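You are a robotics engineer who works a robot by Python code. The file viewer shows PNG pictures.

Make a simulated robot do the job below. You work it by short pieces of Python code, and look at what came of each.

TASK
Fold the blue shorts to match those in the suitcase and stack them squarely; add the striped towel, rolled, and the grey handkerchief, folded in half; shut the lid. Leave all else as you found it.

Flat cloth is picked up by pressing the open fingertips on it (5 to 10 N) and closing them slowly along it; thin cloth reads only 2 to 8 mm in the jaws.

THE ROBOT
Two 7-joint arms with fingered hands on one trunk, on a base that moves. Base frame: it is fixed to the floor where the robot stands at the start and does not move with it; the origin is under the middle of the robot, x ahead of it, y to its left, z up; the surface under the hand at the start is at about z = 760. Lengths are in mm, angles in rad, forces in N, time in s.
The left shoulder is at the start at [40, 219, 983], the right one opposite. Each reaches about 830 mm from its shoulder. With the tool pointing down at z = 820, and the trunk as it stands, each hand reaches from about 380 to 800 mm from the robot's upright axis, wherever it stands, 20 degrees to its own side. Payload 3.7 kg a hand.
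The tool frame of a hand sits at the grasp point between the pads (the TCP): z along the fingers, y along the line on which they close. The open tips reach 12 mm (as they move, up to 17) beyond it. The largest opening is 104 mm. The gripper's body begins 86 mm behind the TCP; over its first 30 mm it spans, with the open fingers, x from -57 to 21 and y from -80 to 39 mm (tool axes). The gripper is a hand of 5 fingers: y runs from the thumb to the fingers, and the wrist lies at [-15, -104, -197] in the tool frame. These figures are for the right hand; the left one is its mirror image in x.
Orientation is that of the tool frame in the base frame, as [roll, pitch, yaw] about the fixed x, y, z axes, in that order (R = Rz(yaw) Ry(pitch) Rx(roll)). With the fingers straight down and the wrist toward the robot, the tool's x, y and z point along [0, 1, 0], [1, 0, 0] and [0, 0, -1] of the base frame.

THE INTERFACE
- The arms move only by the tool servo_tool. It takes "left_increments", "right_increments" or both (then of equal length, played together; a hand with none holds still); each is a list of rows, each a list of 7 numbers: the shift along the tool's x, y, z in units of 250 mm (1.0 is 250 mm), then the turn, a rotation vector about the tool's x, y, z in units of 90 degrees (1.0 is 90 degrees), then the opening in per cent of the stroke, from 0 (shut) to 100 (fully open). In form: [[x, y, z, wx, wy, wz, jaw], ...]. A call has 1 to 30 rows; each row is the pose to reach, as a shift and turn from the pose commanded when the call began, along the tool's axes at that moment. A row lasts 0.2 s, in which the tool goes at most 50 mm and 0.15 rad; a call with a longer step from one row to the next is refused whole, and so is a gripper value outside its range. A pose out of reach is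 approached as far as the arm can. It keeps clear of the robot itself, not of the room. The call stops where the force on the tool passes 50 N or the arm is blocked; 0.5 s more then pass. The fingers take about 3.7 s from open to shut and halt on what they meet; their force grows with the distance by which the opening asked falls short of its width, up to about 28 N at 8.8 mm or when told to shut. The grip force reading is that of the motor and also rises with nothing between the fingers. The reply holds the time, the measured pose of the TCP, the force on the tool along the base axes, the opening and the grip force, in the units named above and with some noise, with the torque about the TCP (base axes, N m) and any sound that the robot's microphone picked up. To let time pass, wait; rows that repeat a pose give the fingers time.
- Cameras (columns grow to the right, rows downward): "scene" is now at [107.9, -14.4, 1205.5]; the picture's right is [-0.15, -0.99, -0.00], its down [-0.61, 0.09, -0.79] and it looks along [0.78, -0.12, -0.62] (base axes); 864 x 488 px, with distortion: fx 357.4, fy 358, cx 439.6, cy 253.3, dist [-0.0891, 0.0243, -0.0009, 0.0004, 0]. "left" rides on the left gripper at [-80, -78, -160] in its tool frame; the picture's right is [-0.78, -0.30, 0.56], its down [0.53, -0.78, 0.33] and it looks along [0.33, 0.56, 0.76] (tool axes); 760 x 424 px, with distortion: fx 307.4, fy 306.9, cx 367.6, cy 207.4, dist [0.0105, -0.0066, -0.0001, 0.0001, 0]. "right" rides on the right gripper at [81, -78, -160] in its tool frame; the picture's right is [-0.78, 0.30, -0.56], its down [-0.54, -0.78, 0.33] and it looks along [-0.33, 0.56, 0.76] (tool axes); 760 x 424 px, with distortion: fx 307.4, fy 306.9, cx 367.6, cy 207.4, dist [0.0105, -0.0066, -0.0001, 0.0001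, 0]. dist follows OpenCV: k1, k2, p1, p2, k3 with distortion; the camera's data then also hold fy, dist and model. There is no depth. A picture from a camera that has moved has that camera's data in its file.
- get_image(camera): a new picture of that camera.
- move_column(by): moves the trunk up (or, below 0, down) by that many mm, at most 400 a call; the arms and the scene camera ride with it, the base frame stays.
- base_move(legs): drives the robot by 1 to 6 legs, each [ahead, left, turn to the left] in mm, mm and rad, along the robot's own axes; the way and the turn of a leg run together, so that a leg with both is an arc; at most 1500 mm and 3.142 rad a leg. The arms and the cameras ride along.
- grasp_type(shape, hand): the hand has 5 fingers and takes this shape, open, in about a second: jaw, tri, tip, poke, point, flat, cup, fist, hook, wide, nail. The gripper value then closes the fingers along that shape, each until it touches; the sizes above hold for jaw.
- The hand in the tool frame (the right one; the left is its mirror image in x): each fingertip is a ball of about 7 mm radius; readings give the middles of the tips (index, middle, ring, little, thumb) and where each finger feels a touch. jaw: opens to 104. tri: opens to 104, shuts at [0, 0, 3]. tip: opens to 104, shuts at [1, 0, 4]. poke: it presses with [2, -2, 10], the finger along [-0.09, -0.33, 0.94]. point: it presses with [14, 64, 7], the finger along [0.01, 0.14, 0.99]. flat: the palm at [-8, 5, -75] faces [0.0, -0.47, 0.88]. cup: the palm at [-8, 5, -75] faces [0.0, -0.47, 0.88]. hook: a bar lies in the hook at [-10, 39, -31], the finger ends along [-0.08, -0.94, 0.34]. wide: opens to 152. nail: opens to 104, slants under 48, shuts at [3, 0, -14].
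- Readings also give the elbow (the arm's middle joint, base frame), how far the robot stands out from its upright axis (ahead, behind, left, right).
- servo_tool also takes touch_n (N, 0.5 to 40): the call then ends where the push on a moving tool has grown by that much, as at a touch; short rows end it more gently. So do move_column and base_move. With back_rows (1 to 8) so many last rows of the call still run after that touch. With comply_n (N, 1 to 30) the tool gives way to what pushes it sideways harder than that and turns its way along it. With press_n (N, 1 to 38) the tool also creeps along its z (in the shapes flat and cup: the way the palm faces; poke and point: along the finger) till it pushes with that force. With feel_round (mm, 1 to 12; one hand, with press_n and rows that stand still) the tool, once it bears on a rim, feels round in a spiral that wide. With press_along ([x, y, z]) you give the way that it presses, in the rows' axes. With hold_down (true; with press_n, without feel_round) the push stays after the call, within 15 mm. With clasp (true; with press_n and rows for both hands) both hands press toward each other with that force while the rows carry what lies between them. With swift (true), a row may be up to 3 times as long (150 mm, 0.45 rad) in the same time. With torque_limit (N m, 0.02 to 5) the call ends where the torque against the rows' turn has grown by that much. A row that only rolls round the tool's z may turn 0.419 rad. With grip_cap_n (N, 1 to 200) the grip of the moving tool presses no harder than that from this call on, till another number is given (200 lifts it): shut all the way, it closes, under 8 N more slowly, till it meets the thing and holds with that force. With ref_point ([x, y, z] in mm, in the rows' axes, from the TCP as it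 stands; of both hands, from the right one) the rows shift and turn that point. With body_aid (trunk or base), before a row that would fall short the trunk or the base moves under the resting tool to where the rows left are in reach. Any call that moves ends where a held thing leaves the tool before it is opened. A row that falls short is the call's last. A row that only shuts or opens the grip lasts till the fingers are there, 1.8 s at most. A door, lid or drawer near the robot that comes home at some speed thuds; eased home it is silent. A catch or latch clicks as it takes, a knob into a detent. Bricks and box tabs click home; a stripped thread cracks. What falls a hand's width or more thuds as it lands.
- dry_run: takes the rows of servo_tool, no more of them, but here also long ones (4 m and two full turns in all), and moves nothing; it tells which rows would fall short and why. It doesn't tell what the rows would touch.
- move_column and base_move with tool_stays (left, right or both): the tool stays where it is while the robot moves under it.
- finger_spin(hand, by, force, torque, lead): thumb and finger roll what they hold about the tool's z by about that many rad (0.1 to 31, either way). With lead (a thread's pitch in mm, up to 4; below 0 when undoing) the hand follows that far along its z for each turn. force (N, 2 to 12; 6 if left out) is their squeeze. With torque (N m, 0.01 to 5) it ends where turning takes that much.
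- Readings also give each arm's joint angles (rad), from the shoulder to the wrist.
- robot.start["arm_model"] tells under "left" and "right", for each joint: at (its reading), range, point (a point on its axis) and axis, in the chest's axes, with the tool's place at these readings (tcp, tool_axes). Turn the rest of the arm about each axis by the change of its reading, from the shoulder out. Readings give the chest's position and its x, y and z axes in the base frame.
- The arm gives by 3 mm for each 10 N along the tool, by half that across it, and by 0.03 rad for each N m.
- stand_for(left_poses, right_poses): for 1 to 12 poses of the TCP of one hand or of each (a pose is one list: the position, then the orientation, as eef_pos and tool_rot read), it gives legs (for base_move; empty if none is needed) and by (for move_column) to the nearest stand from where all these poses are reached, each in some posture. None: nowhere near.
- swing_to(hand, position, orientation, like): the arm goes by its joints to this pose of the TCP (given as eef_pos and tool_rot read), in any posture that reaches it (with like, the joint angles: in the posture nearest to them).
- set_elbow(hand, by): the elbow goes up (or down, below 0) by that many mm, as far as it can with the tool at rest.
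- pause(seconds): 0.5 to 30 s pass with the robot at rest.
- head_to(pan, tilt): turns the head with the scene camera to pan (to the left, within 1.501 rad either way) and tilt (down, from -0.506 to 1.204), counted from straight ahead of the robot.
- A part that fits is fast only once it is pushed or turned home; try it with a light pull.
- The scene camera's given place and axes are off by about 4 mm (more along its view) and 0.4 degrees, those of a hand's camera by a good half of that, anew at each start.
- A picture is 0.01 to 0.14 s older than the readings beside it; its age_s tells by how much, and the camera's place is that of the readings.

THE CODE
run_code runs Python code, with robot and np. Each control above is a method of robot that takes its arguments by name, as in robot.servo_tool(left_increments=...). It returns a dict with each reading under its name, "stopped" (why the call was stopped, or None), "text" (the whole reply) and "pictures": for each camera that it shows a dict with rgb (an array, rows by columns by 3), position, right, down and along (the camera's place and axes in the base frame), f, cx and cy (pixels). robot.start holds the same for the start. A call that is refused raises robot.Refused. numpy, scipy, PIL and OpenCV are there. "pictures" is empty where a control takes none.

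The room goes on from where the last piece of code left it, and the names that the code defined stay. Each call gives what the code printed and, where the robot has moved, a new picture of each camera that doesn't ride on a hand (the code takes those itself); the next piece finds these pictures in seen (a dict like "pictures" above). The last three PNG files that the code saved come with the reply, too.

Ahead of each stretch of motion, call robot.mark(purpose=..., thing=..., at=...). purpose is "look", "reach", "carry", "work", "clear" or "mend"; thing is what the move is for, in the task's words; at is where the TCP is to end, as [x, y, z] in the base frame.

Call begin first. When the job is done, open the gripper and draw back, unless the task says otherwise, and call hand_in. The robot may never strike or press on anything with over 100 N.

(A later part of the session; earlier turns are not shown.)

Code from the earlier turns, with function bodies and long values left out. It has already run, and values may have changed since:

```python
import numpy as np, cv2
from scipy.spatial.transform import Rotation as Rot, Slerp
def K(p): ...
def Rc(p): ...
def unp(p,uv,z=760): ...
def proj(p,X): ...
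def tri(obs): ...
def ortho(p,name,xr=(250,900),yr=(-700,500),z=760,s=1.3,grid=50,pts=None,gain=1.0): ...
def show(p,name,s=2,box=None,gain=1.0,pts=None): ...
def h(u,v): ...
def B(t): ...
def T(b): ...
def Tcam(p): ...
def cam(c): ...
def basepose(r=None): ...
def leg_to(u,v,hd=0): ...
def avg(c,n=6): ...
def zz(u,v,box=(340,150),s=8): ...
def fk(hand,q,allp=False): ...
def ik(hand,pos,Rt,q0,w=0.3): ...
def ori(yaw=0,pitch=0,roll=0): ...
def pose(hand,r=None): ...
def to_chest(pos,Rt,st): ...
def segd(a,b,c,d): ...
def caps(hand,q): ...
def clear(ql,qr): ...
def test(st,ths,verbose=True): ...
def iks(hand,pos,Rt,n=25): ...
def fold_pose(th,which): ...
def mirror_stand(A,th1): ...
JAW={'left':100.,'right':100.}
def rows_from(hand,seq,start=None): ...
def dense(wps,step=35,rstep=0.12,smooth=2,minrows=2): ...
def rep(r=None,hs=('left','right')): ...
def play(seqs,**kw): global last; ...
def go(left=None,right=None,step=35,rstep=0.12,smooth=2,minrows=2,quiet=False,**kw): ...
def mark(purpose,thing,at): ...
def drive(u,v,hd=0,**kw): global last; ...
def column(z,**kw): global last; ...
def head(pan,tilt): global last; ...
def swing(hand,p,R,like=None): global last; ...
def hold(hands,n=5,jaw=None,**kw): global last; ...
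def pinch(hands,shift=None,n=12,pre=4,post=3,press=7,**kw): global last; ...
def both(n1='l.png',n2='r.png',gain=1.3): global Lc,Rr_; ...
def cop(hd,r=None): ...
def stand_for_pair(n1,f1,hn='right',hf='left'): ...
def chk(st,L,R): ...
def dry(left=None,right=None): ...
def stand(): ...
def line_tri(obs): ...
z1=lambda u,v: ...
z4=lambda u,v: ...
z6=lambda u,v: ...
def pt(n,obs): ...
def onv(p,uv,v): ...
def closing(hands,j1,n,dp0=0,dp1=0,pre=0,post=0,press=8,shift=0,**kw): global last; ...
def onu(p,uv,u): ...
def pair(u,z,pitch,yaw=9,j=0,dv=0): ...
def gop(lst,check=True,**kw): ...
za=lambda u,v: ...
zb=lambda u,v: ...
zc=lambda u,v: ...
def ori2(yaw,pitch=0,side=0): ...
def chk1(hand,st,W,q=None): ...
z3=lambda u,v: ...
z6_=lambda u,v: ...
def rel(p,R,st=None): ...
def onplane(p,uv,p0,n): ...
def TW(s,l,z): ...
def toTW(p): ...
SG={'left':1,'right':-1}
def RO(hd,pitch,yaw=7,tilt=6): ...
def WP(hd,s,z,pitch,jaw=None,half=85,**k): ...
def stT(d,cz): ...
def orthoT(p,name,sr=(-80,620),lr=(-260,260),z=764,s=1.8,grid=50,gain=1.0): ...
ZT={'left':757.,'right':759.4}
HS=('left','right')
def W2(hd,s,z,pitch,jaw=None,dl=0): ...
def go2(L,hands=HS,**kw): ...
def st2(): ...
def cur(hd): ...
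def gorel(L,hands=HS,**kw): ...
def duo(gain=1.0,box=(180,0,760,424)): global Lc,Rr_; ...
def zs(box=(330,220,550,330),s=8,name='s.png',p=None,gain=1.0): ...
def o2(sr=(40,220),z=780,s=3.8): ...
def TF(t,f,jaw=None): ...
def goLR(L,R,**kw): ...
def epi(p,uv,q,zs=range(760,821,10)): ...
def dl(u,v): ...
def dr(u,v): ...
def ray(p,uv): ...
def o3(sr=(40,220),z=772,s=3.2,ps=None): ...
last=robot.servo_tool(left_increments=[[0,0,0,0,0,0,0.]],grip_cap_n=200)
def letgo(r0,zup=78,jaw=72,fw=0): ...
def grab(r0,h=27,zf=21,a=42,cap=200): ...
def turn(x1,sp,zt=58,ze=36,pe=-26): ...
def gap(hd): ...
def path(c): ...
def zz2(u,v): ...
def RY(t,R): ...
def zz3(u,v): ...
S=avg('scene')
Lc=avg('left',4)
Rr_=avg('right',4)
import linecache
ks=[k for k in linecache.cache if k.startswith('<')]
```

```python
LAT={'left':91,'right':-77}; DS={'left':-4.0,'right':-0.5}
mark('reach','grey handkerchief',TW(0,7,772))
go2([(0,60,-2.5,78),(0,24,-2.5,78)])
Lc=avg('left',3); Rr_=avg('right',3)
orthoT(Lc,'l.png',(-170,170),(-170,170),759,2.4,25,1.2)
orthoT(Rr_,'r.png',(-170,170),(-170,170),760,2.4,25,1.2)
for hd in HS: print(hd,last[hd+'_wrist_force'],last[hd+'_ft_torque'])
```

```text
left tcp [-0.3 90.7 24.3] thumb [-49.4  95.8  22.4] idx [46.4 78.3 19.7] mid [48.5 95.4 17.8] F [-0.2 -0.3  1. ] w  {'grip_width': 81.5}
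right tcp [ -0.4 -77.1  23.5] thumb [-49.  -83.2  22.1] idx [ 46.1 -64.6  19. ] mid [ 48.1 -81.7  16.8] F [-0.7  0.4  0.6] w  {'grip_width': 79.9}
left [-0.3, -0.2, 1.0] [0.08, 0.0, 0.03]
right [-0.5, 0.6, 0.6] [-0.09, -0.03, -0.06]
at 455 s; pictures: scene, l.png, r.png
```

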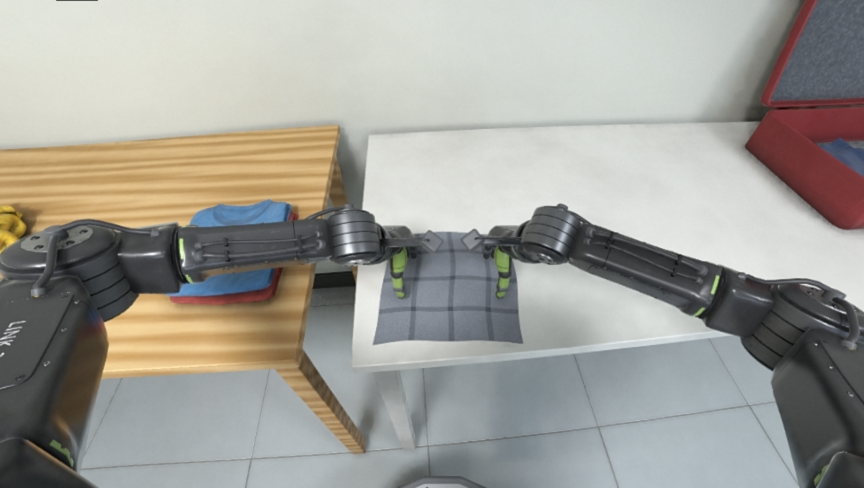

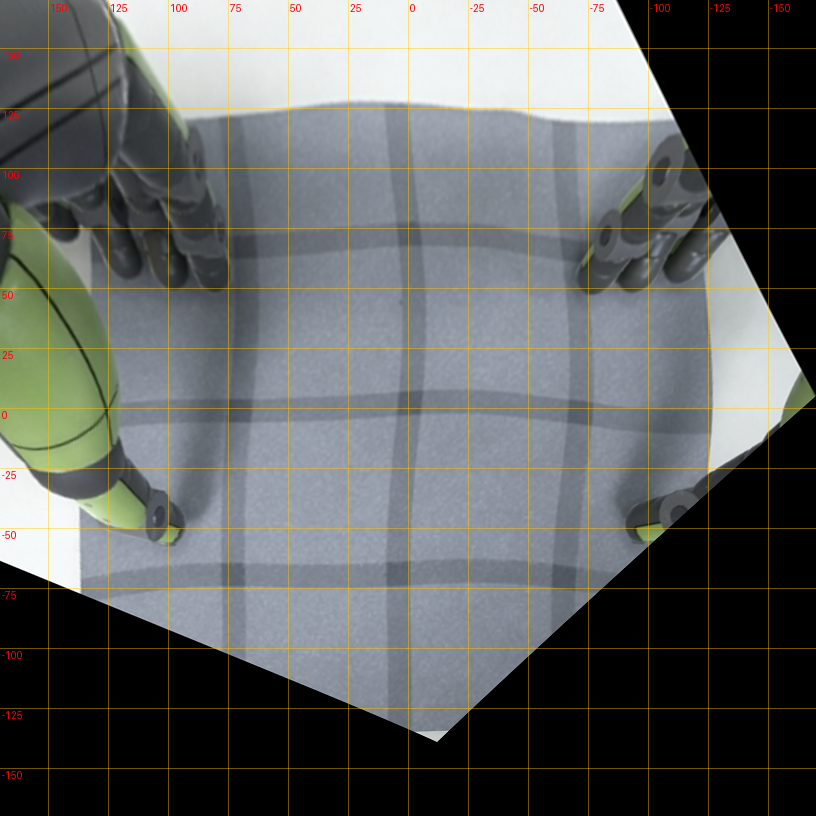

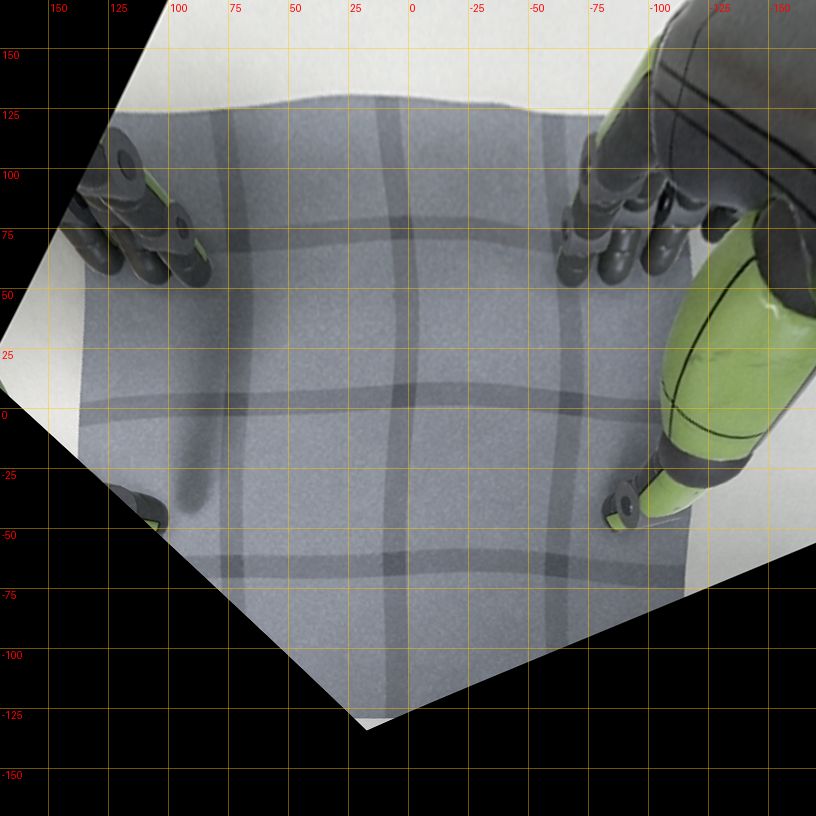

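```python
bias={hd:(np.array(last[hd+'_wrist_force']),np.array(last[hd+'_ft_torque'])) for hd in HS}
def copb(hd):
    R=Rot.from_euler('xyz',last[hd+'_tool_rot']).as_matrix()
    F=R.T@(np.array(last[hd+'_wrist_force'])-bias[hd][0]);M=R.T@(np.array(last[hd+'_ft_torque'])-bias[hd][1])*1000
    return F.round(1), np.array([(11*F[0]-M[1])/F[2],(M[0]+11*F[1])/F[2]]).round(1)
DS={'left':-5.5,'right':-3.5}
mark('work','grey handkerchief',TW(-4,7,768))
go2([(0,14,-2.0,78)],step=10)
hold(HS,6,press_n=8)
st2()
for hd in HS: print(hd,copb(hd),last[hd+'_fingertips'])
```

```text
left tcp [-0.  91.1 13.9] thumb [-49.1  96.7  11.6] idx [46.5 78.3  9.7] mid [48.8 95.4  7.9] F [-0.6 -0.5  1.1] w  {'grip_width': 81.3}
right tcp [  0.8 -76.9  15.7] thumb [-47.8 -82.6  13.5] idx [ 47.4 -64.5  12. ] mid [ 50.1 -81.   10.5] F [-0.2  0.2  2.7] w  {'grip_width': 80.2}
left p [502.77 559.52 770.1 ] z [ -3. -10. -99.] y [ 98. -22.  -1.] F [-0.81  0.78  7.7 ] w 81.0 gf 0.1 elb [ 318.  885. 1042.] q [ 1.3   0.59 -1.71  1.76  0.67 -1.01  1.37]
right p [489.86 392.85 774.6 ] z [ -1.  11. -99.] y [100.   2.  -0.] F [ 0.46 -1.    8.4 ] w 79.7 gf 0.0 elb [211. 118. 984.] q [ 1.02  0.65 -1.34  1.78  0.61 -1.13  1.14]
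left_mean force: [-0.6, 0.05, 6.48]
left_touch: [-, [14.9, 48.1, 11.8], -, -, -]
right_mean force: [-0.07, -0.9, 6.31]
right_touch: [-, [-15.2, 47.0, 11.9], -, -, -]
left joints allow a turn about the tool's z of: [0.698, -2.618]
right joints allow a turn about the tool's z of: [2.793, -2.618]
left tcp [ 0.6 90.5 13.1] thumb [-48.4  96.   10.1] idx [47.2 77.7  9.5] mid [47.8 95.1  7.4] F [-0.8  0.8  7.7] w  {'grip_width': 81.0, 'touch': [None, [14.9, 48.1, 11.8], None, None, None]}
right tcp [  1.7 -76.7  15.2] thumb [-46.9 -82.2  12.4] idx [ 48.4 -64.5  12.2] mid [ 49.4 -81.4  10.1] F [ 0.5 -1.   8.4] w  {'grip_width': 79.7, 'touch': [None, [-15.2, 47.0, 11.9], None, None, None]}
left (array([ 0.2, -0.9, -6.8]), array([28.6, 54.9])) [[-6.4, 47.9, 3.9], [11.0, 46.3, 4.3], [26.9, 47.5, -0.4], [44.0, 49.8, -14.4], [-0.3, -49.3, 3.4]]
right (array([-0.5,  1.1, -7.9]), array([-3.3, 41.9])) [[6.4, 47.8, 3.6], [-10.7, 46.9, 3.8], [-28.2, 48.0, 0.9], [-42.9, 47.8, -14.6], [-0.3, -48.9, 3.0]]
at 457 s; pictures: scene
```

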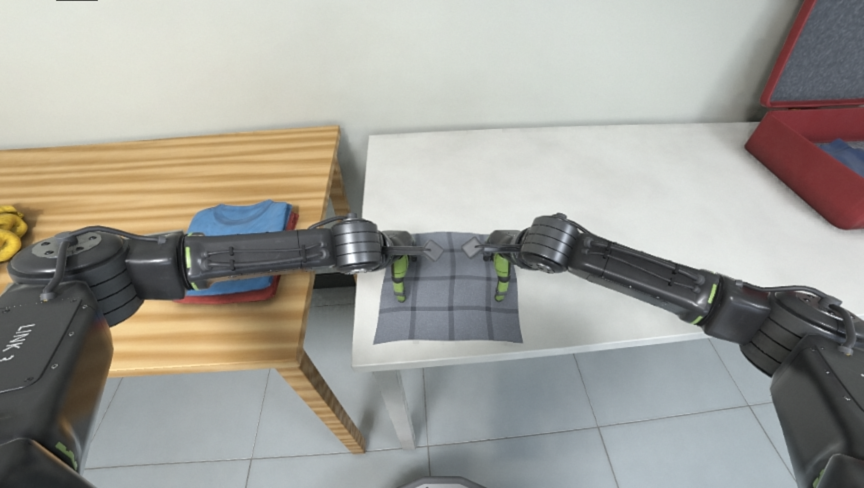

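```python
def lean(dp,j1=None,n=4,post=2,press=9,sh=None):
    global last
    a={}
    for hd in HS:
        j0=JAW[hd]; j=j0 if j1 is None else j1; d=dp[hd] if isinstance(dp,dict) else dp; s_=(sh or {}).get(hd,0)
        rows=[[0,s_*k/n/250,0,-d*k/n/90,0,0,float(j0+(j-j0)*k/n)] for k in range(1,n+1)]
        rows+=[rows[-1]]*post; a[hd+'_increments']=rows; JAW[hd]=j
    last=robot.servo_tool(**a,press_n=press); st2()
    for hd in HS: print(hd,copb(hd),last[hd+'_fingertips'],'pitch',np.degrees(np.arcsin(pose(hd)[1][2,1])).round(1))
lean({'left':2.6,'right':2.4},n=2,post=4)
```

```text
left tcp [ 1.2 90.4 12.5] thumb [-47.8  95.8   8. ] idx [47.9 77.8 10.3] mid [50.6 95.4  8.1] F [-0.1 -0.   8.8] w  {'grip_width': 81.3, 'touch': [None, [14.5, 49.3, 11.8], None, None, None]}
right tcp [  1.3 -76.6  13.8] thumb [-44.5 -82.1   8.6] idx [ 46.  -64.6  10.5] mid [ 48.2 -82.2   9.5] F [-1.5 -0.3 11.6] w  {'grip_width': 84.2}
left (array([-0.5,  0.2, -7.8]), array([ 10.1, -11.5])) [[-6.4, 47.9, 3.9], [11.5, 48.4, 4.4], [26.9, 47.5, -0.4], [44.0, 49.8, -14.4], [-0.3, -49.3, 3.4]] pitch 1.3
right (array([  0.5,  -0.5, -11. ]), array([  0.8, -22.2])) [[6.3, 45.6, 5.3], [-11.4, 45.8, 4.4], [-28.0, 42.6, -0.3], [-42.8, 44.2, -13.5], [-0.7, -46.3, 3.9]] pitch 1.6
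at 459 s; pictures: scene
```

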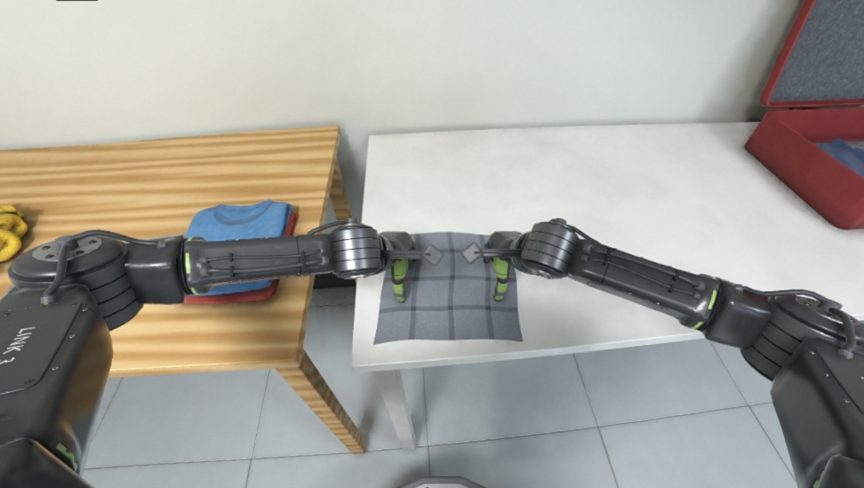

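```python
mark('work','grey handkerchief',TW(-4,7,769))
lean({'left':-0.6,'right':-1.0},j1=38,n=10,post=1,press=8.5)
Lc=avg('left',3); Rr_=avg('right',3); S=avg('scene',3)
orthoT(Lc,'l.png',(-170,170),(-170,170),759,2.4,25,1.2)
orthoT(Rr_,'r.png',(-170,170),(-170,170),760,2.4,25,1.2)
orthoT(S,'o.png',(-170,170),(-170,170),761,2.4,25)
```

```text
STOP stopped in row 10 (right hand): the held thing left the tool; the commanded pose is now the measured one
left tcp [ 1.3 89.8 11.9] thumb [-20.8  92.1   9.8] idx [27.  79.8  9.1] mid [27.8 97.3  7.8] F [ 0.  -0.7  4.7] w  {'grip_width': 35.9}
right tcp [  1.4 -74.9  14.4] thumb [-26.7 -78.2  10.7] idx [ 27.5 -65.9  10.7] mid [ 27.5 -82.1   9.9] F [-1.4  0.   4.4] w  {'grip_width': 37.8}
left (array([-0.7,  0.4, -3.6]), array([10.3, -8.6])) [[-6.4, 26.7, 4.1], [11.1, 25.3, 3.6], [26.5, 26.9, -0.2], [42.1, 28.9, -11.7], [-0.3, -22.3, 1.6]] pitch 1.4
right (array([ 0.1, -0.7, -3.8]), array([ 6.5, 20.7])) [[5.4, 26.9, 4.9], [-10.7, 24.9, 3.9], [-26.7, 26.9, 0.5], [-41.4, 29.5, -12.0], [-0.3, -28.4, 3.1]] pitch 1.2
at 462 s; pictures: scene, l.png, r.png, o.png
```

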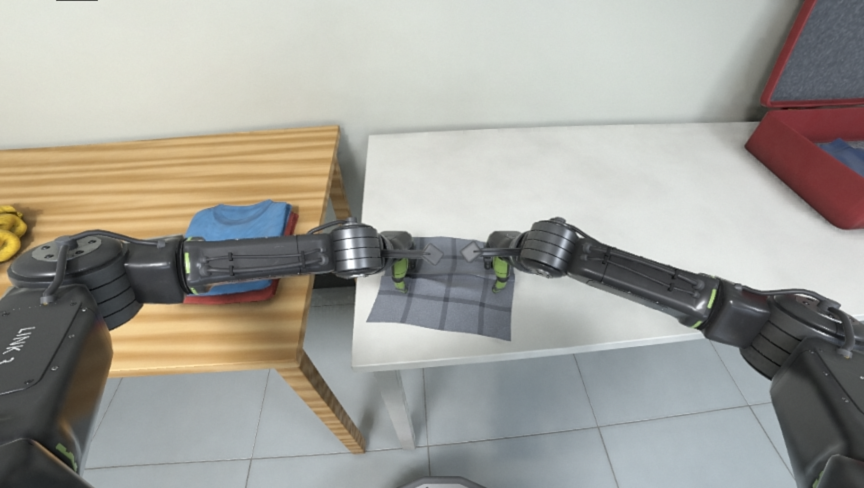

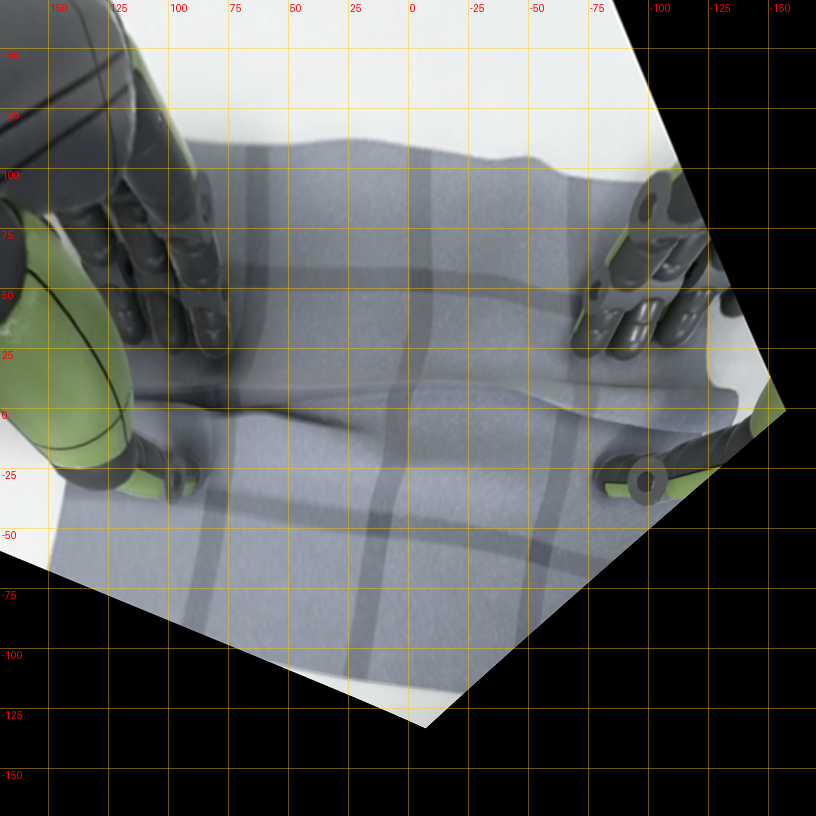

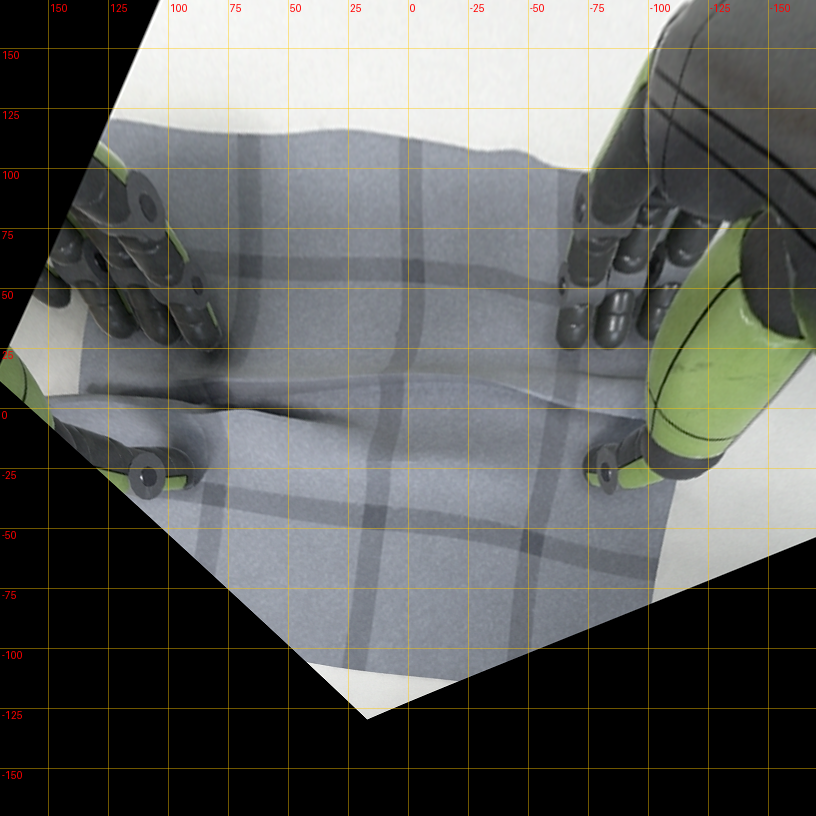

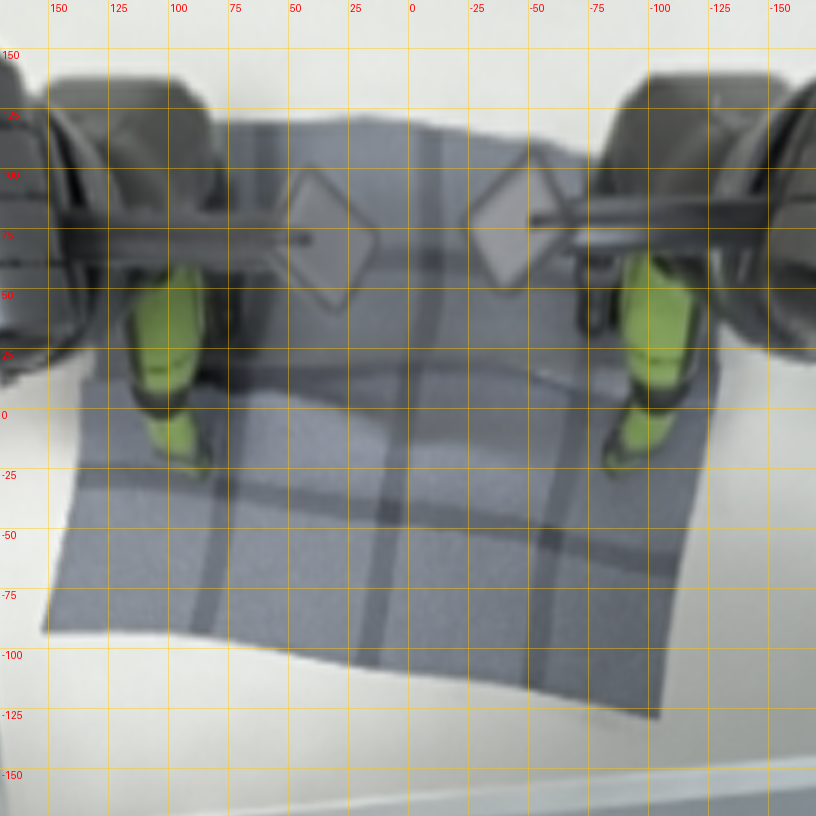

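```python
mark('mend','grey handkerchief',TW(-4,7,769))
def rock(dp,dj,sh,npre=3,n=5,post=1,press=6):
    global last
    a={}
    for hd in HS:
        j0=JAW[hd]; rows=[[0,0,0,-dp[hd]*min(1,k/max(1,npre-1))/90,0,0,float(j0)] for k in range(1,npre+1)]
        rows+=[[0,sh[hd]*k/n/250,0,-dp[hd]/90,0,0,float(j0+dj[hd]*k/n)] for k in range(1,n+1)]
        rows+=[rows[-1]]*post; a[hd+'_increments']=rows; JAW[hd]=j0+dj[hd]
    last=robot.servo_tool(**a,press_n=press); st2()
    for hd in HS: print(hd,copb(hd),last[hd+'_fingertips'],'pitch',np.degrees(np.arcsin(pose(hd)[1][2,1])).round(1))
def look3(zc=761):
    global Lc,Rr_,S
    Lc=avg('left',3); Rr_=avg('right',3); S=avg('scene',3)
    orthoT(Lc,'l.png',(-170,170),(-170,170),zc-2,2.4,25,1.2)
    orthoT(Rr_,'r.png',(-170,170),(-170,170),zc-1,2.4,25,1.2)
    orthoT(S,'o.png',(-170,170),(-170,170),zc,2.4,25)
rock({'left':-4.5,'right':4.5},{'left':-12,'right':-13},{'left':6.2,'right':-6.8})
look3()
```

```text
left tcp [ 8.1 89.1 11.6] thumb [-8.  91.7 10.3] idx [23.4 80.7  8.8] mid [26.  96.6  7.8] F [ 0.9 -0.6  5.7] w  {'grip_width': 22.7, 'touch': [None, [15.6, 15.2, 10.0], None, None, None]}
right tcp [ -2.2 -74.9  14.9] thumb [-19.5 -75.1  10.6] idx [ 17. -67.  14.] mid [ 20.2 -82.5  11.5] F [ 2.6 -0.1 10.2] w  {'grip_width': 26.2}
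left (array([-0.6,  0.9, -4.7]), array([26.1, 17.8])) [[-6.0, 16.4, 2.6], [10.1, 16.8, 2.0], [27.2, 12.4, 0.4], [41.5, 14.3, -11.7], [0.5, -16.3, 2.0]] pitch -2.8
right (array([ 0.5,  4.2, -9.2]), array([ 11.2, -29.9])) [[5.4, 19.8, 3.6], [-10.6, 21.0, 4.4], [-27.7, 21.2, 0.8], [-43.4, 23.5, -12.1], [1.3, -17.5, 2.7]] pitch 5.8
at 465 s; pictures: scene, l.png, r.png, o.png
```

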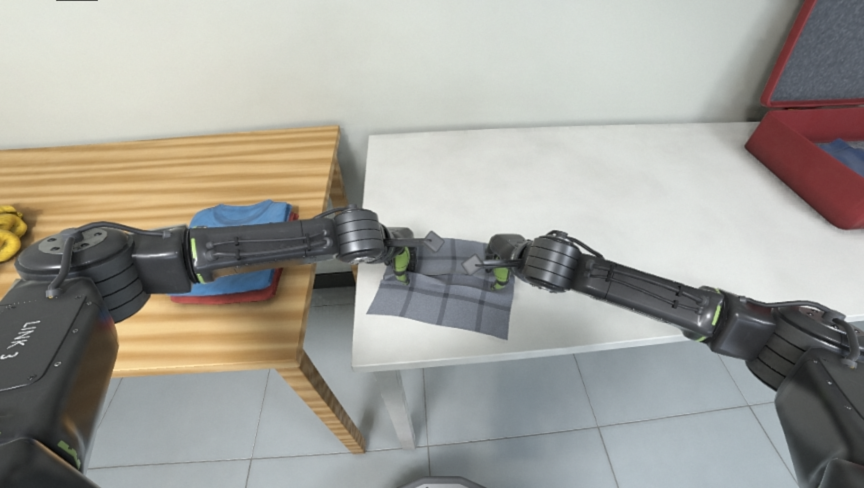

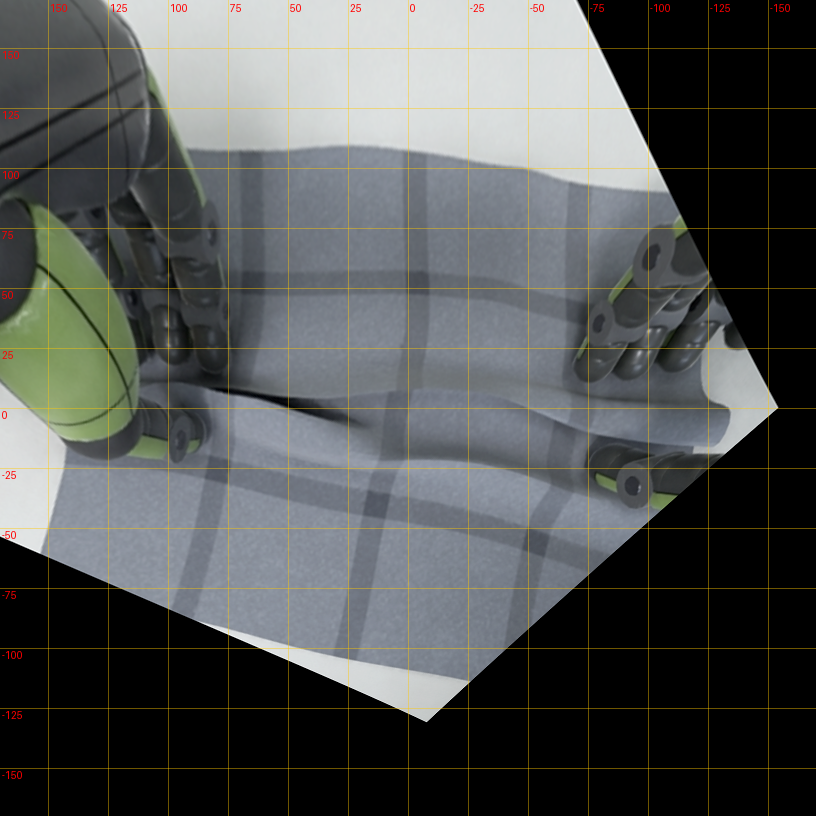

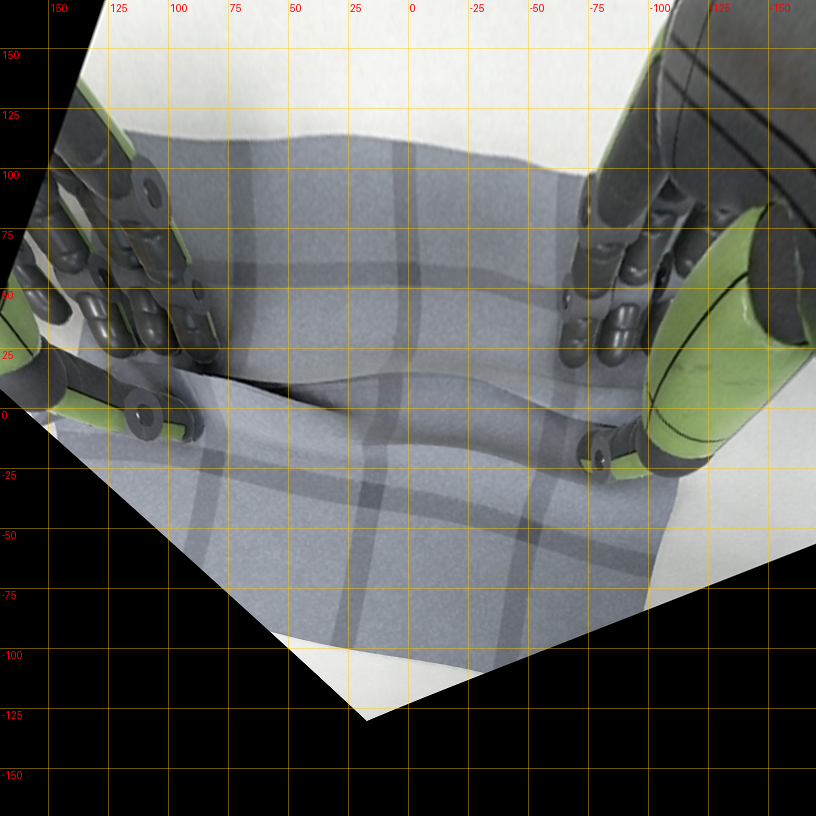

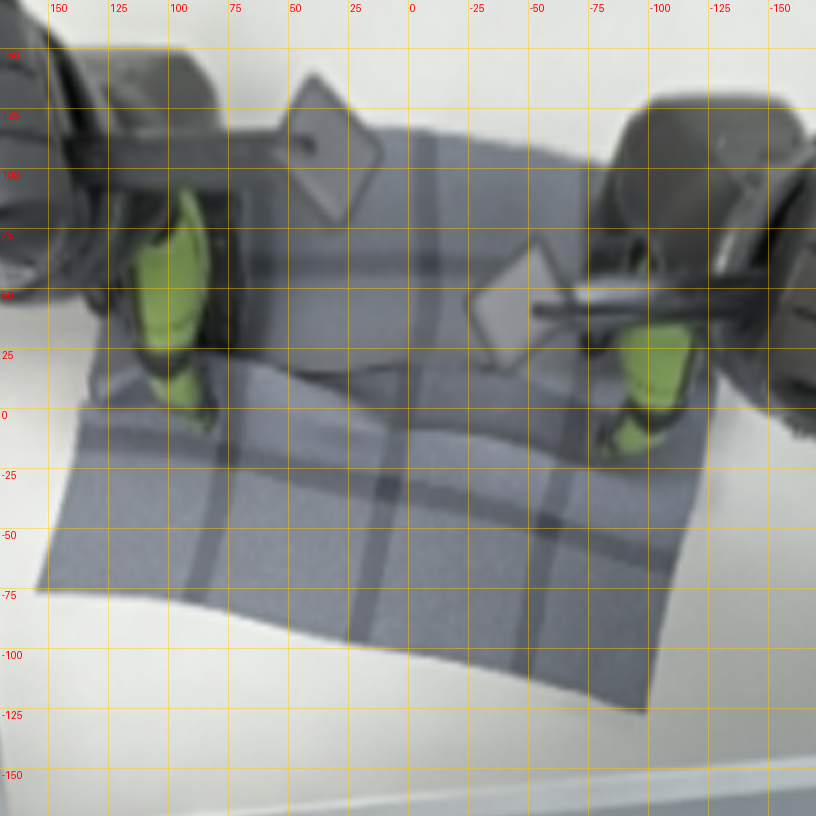

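```python
mark('mend','grey handkerchief',TW(-6,7,769))
rock({'left':3.6,'right':-4.6},{'left':48,'right':25},{'left':-15,'right':10},npre=2,n=12,press=6)
look3()
```

```text
left tcp [-7.2 90.6 12.3] thumb [-48.8  95.4   9.2] idx [31.8 80.   9.5] mid [41.  95.1  8.3] F [-1.2 -0.5  6.7] w  {'grip_width': 71.8, 'touch': [None, [14.7, 47.1, 12.3], None, None, None]}
right tcp [  5.1 -74.9  13.9] thumb [-28.8 -78.1   9.4] idx [ 36.6 -64.6  11.4] mid [ 41.1 -81.8   9.3] F [-1.8  0.1  4.4] w  {'grip_width': 52.9, 'touch': [None, [-14.4, 34.3, 12.5], None, None, None]}
left (array([-1. , -0.8, -5.6]), array([ 17.3, -13.4])) [[-5.3, 40.0, 3.9], [10.9, 47.2, 3.5], [27.7, 41.3, -0.1], [41.5, 42.9, -13.1], [-0.1, -41.9, 2.6]] pitch 0.7
right (array([ 0.1, -1.1, -3.8]), array([-3.8, 50.8])) [[6.2, 32.4, 4.1], [-11.5, 34.9, 4.3], [-27.7, 33.1, -0.3], [-43.1, 34.6, -12.1], [0.3, -34.1, 3.7]] pitch 1.5
at 469 s; pictures: scene, l.png, r.png, o.png
```

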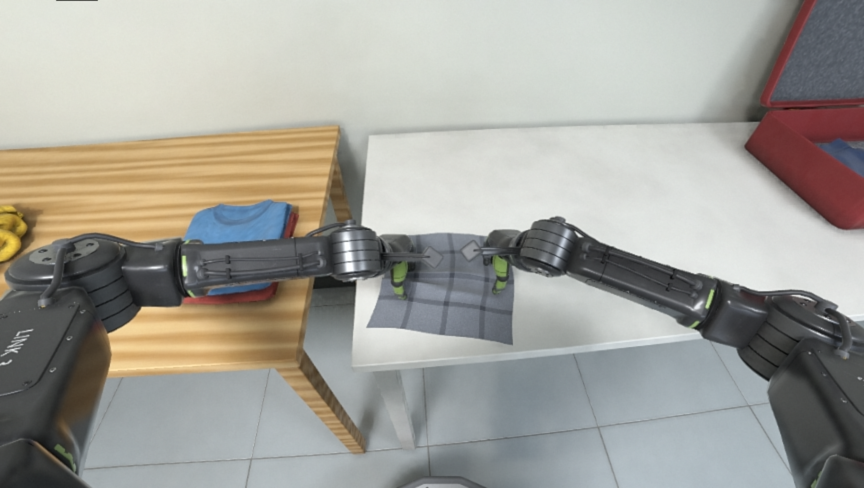

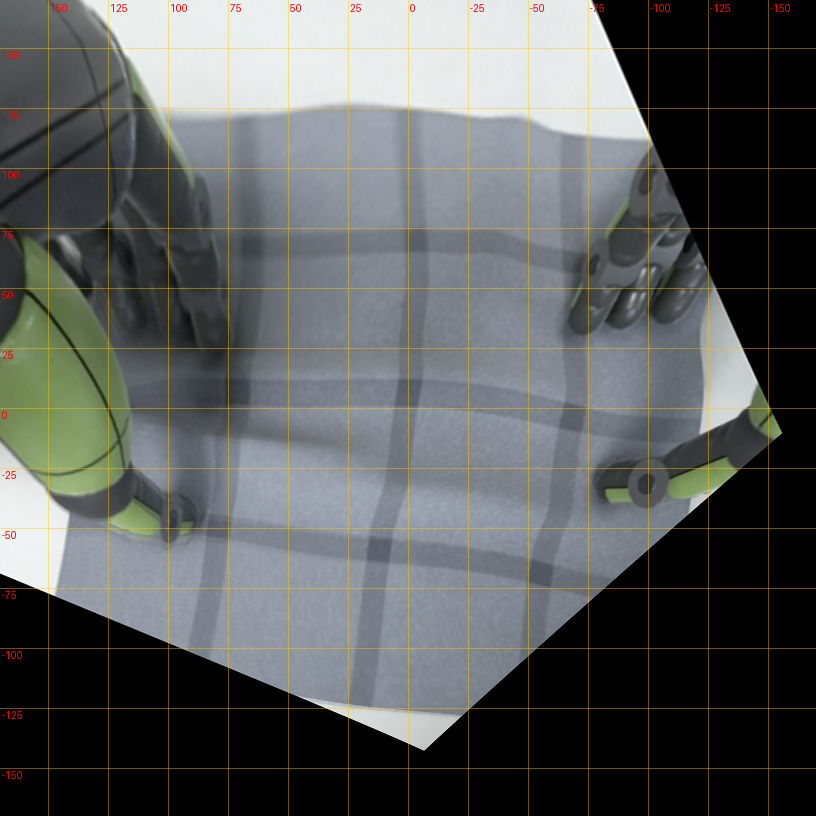

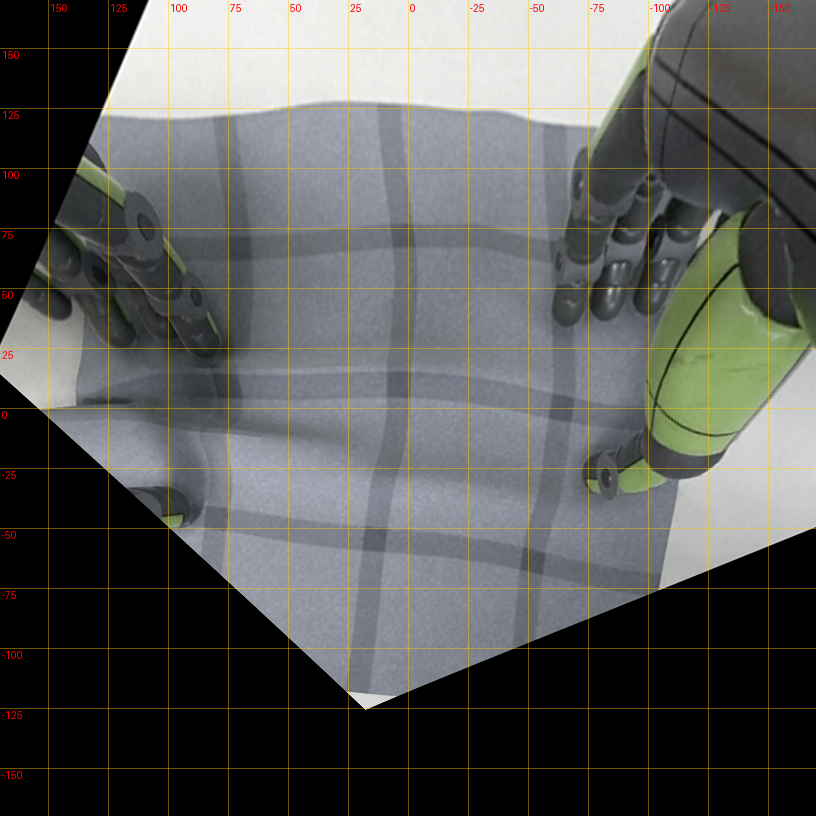

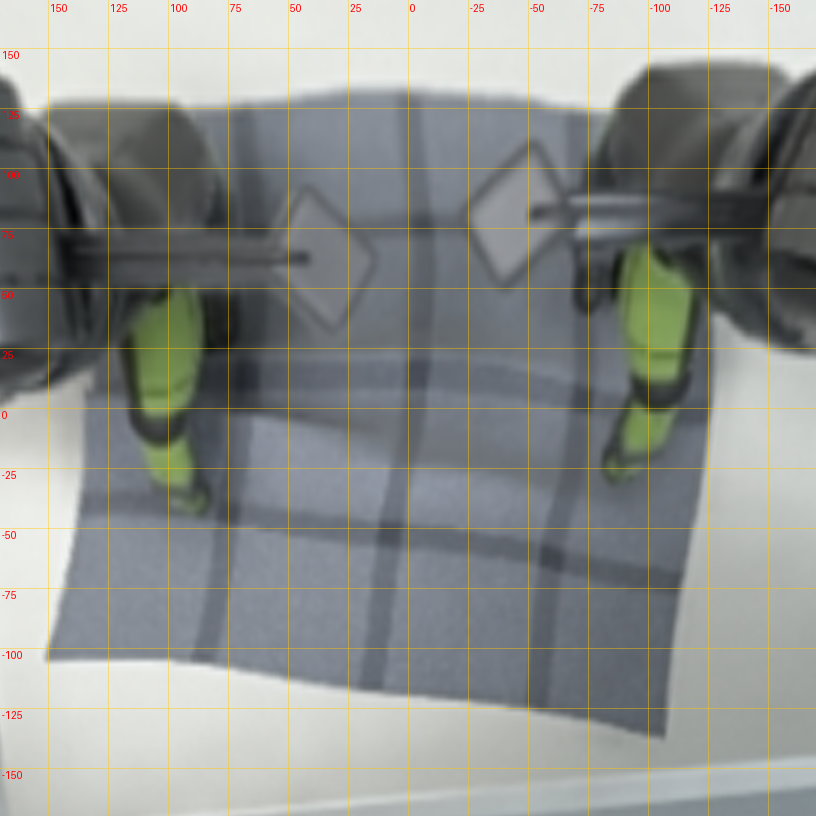

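```python
DS={'left':4.5,'right':-8.0}; LAT={'left':92,'right':-83}
YW={'left':7,'right':1}
def W2(hd,s,z,pitch,jaw=None,dl=0):
    return (TW(s+DS[hd],LAT[hd]+SG[hd]*dl,ZT[hd]+z),RO(hd,pitch,YW[hd]),jaw)
pl,Rl=pose('left');pr,Rr=pose('right')
Lw=[(pl+[0,0,18],Rl,JAW['left']),W2('left',0,32,0.3,54),W2('left',0,13,0.3,54)]
Rw=[(pr+[0,0,18],Rr,JAW['right']),W2('right',0,33,0.3,54),W2('right',0,14.5,0.3,54)]
chk(stand(),Lw,Rw)
if dry(left=Lw,right=Rw):
    mark('mend','grey handkerchief',TW(-2,5,770))
    go(left=Lw,right=Rw,step=7,smooth=1,quiet=True)
    hold(HS,4,press_n=7); st2()
    for hd in HS: print(hd,copb(hd),last[hd+'_fingertips'],'pitch',np.degrees(np.arcsin(pose(hd)[1][2,1])).round(1))
    look3()
```

```text
err 0.0 0.0 clear 10 L [ 509.32   72.19 -330.3 ] R [ 522.71  -93.36 -326.3 ] ql [ 1.3   0.61 -1.69  1.82  0.66 -1.06  1.39] qr [ 1.03  0.65 -1.31  1.81  0.6  -1.15  1.14]
err 0.0 0.0 clear 9 L [ 526.54   73.51 -328.6 ] R [ 513.1  -101.42 -325.2 ] ql [ 1.31  0.6  -1.68  1.76  0.68 -1.03  1.35] qr [ 1.02  0.65 -1.31  1.85  0.57 -1.25  1.24]
err 0.0 0.0 clear 9 L [ 526.54   73.51 -347.6 ] R [ 513.1  -101.42 -343.7 ] ql [ 1.28  0.58 -1.69  1.73  0.64 -1.    1.36] qr [ 0.99  0.65 -1.32  1.82  0.53 -1.21  1.24]
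every row is in reach
left p [512.82 559.58 769.4 ] z [ -1. -10. -99.] y [ 98. -22.   1.] F [-1.06 -0.59  7.3 ] w 56.4 gf 0.1 elb [ 316.  884. 1035.] q [ 1.27  0.59 -1.68  1.73  0.65 -1.    1.35]
right p [483.83 387.43 774.2 ] z [  2.  10. -99.] y [100.  -8.   1.] F [-0.93 -0.97  7.7 ] w 54.8 gf 0.1 elb [207. 119. 975.] q [ 0.98  0.64 -1.31  1.82  0.53 -1.22  1.24]
left_mean force: [-0.98, -0.4, 6.99]
left_touch: [-, [15.7, 33.4, 11.4], -, -, -]
right_mean force: [-0.74, -0.19, 6.51]
left joints allow a turn about the tool's z of: [0.698, -2.443]
right joints allow a turn about the tool's z of: [2.269, -3.491]
left tcp [ 0.6 91.5 12.4] thumb [-35.1  95.8   9.2] idx [34.8 81.   9.8] mid [35.7 97.   8.1] F [-1.1 -0.6  7.3] w  {'grip_width': 56.4, 'touch': [None, [15.7, 33.4, 11.4], None, None, None]}
right tcp [  0.7 -82.7  14.8] thumb [-34.9 -83.3  11.5] idx [ 36.  -75.7  11.8] mid [ 34.2 -93.    9.7] F [-0.9 -1.   7.7] w  {'grip_width': 54.8}
left (array([-1.1, -0.7, -6.2]), array([18.8, 25.3])) [[-5.8, 35.2, 3.7], [10.3, 34.1, 3.8], [27.9, 35.3, 0.0], [41.7, 38.1, -12.8], [0.1, -36.0, 2.7]] pitch 0.8
right (array([-0.6, -0.1, -7.2]), array([-4.1, 29.4])) [[5.9, 35.4, 4.0], [-11.5, 33.2, 4.3], [-28.3, 34.6, 0.1], [-42.8, 36.7, -12.0], [-0.3, -35.7, 2.9]] pitch 0.6
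at 472 s; pictures: scene, l.png, r.png, o.png
```

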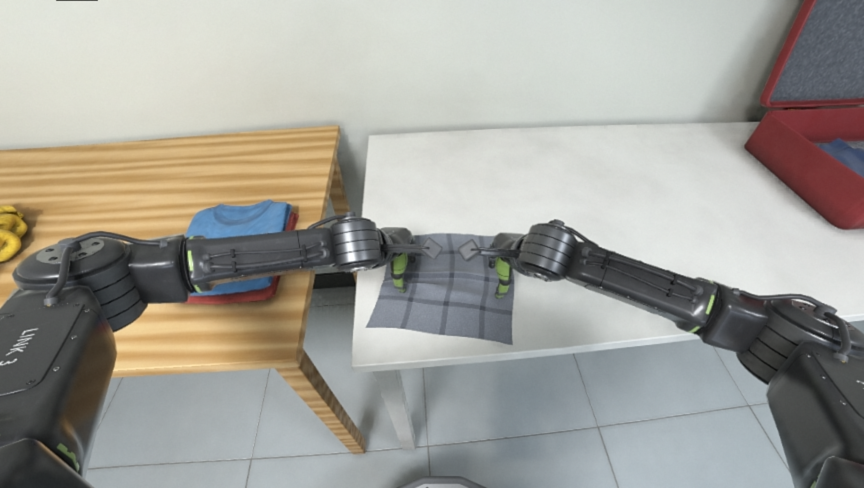

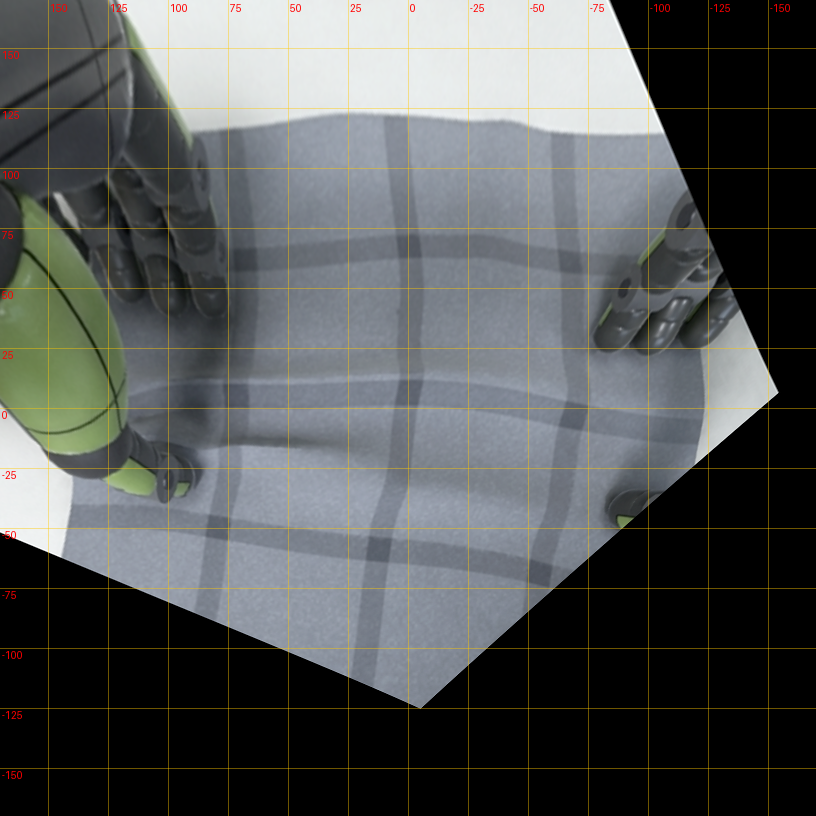

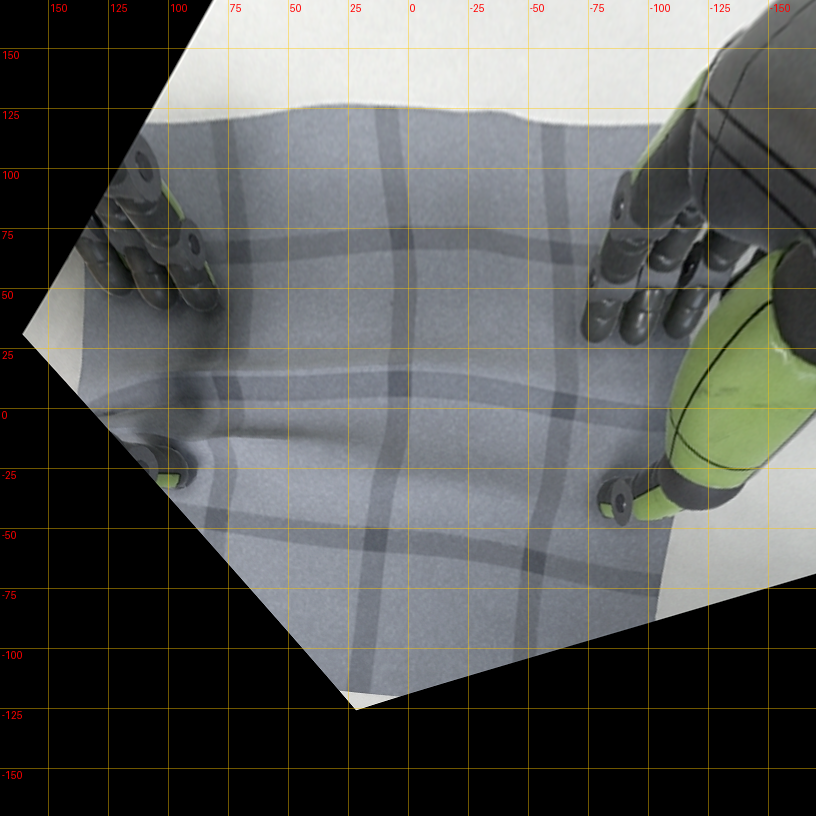

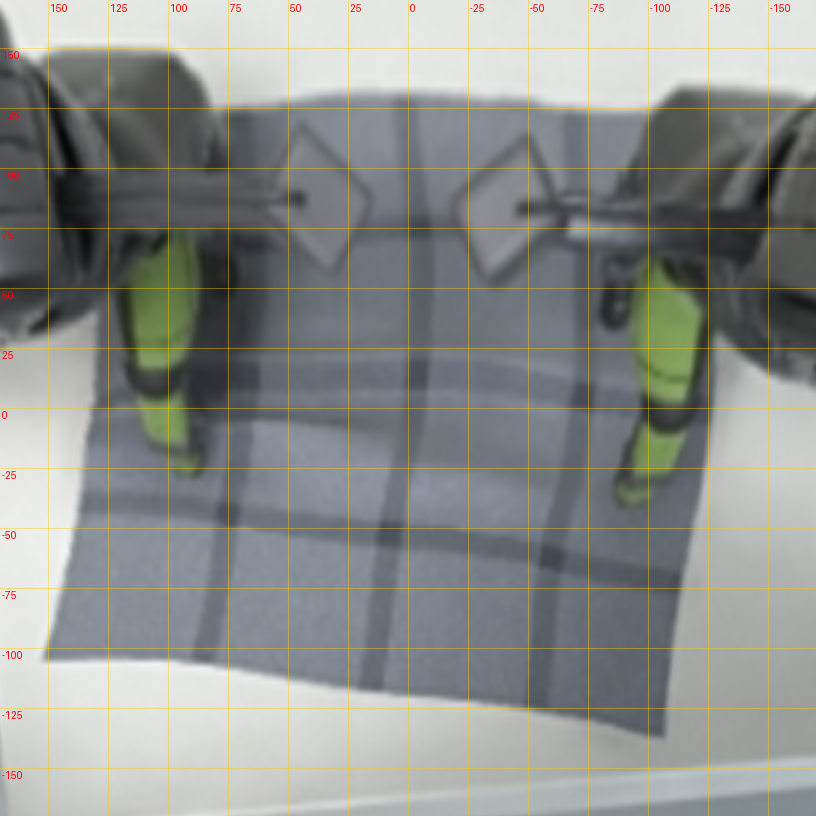

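```python
mark('work','grey handkerchief',TW(-2,5,769))
rock({'left':1.0,'right':2.2},{'left':-28,'right':-28},{'left':0,'right':0},npre=2,n=8,press=7)
look3()
```

```text
STOP stopped in row 5 (left hand): the held thing left the tool; the commanded pose is now the measured one
left tcp [ 1.6 91.1 13.4] thumb [-30.4  95.    8.2] idx [29.5 80.9 10.2] mid [32.7 97.6  9.3] F [ 0.2 -0.5  5.1] w  {'grip_width': 45.6}
right tcp [  1.7 -82.   14.2] thumb [-33.  -82.1  10.6] idx [ 30.7 -75.3  11.6] mid [ 33.8 -91.2  10.1] F [-0.8  0.7  0.9] w  {'grip_width': 48.9}
left (array([-0.5,  0.5, -4.1]), array([  6.9, -15.5])) [[-6.4, 28.8, 4.8], [10.6, 30.0, 4.0], [28.4, 29.7, 0.3], [42.4, 31.3, -12.6], [0.6, -32.3, 4.1]] pitch 1.8
right (array([ 0.3, -0.1, -0.3]), array([-71.7, 159.1])) [[5.7, 29.0, 4.2], [-10.3, 31.7, 4.2], [-27.9, 29.8, -0.4], [-42.6, 32.2, -12.3], [0.3, -34.8, 2.4]] pitch 2.0
at 476 s; pictures: scene, l.png, r.png, o.png
```

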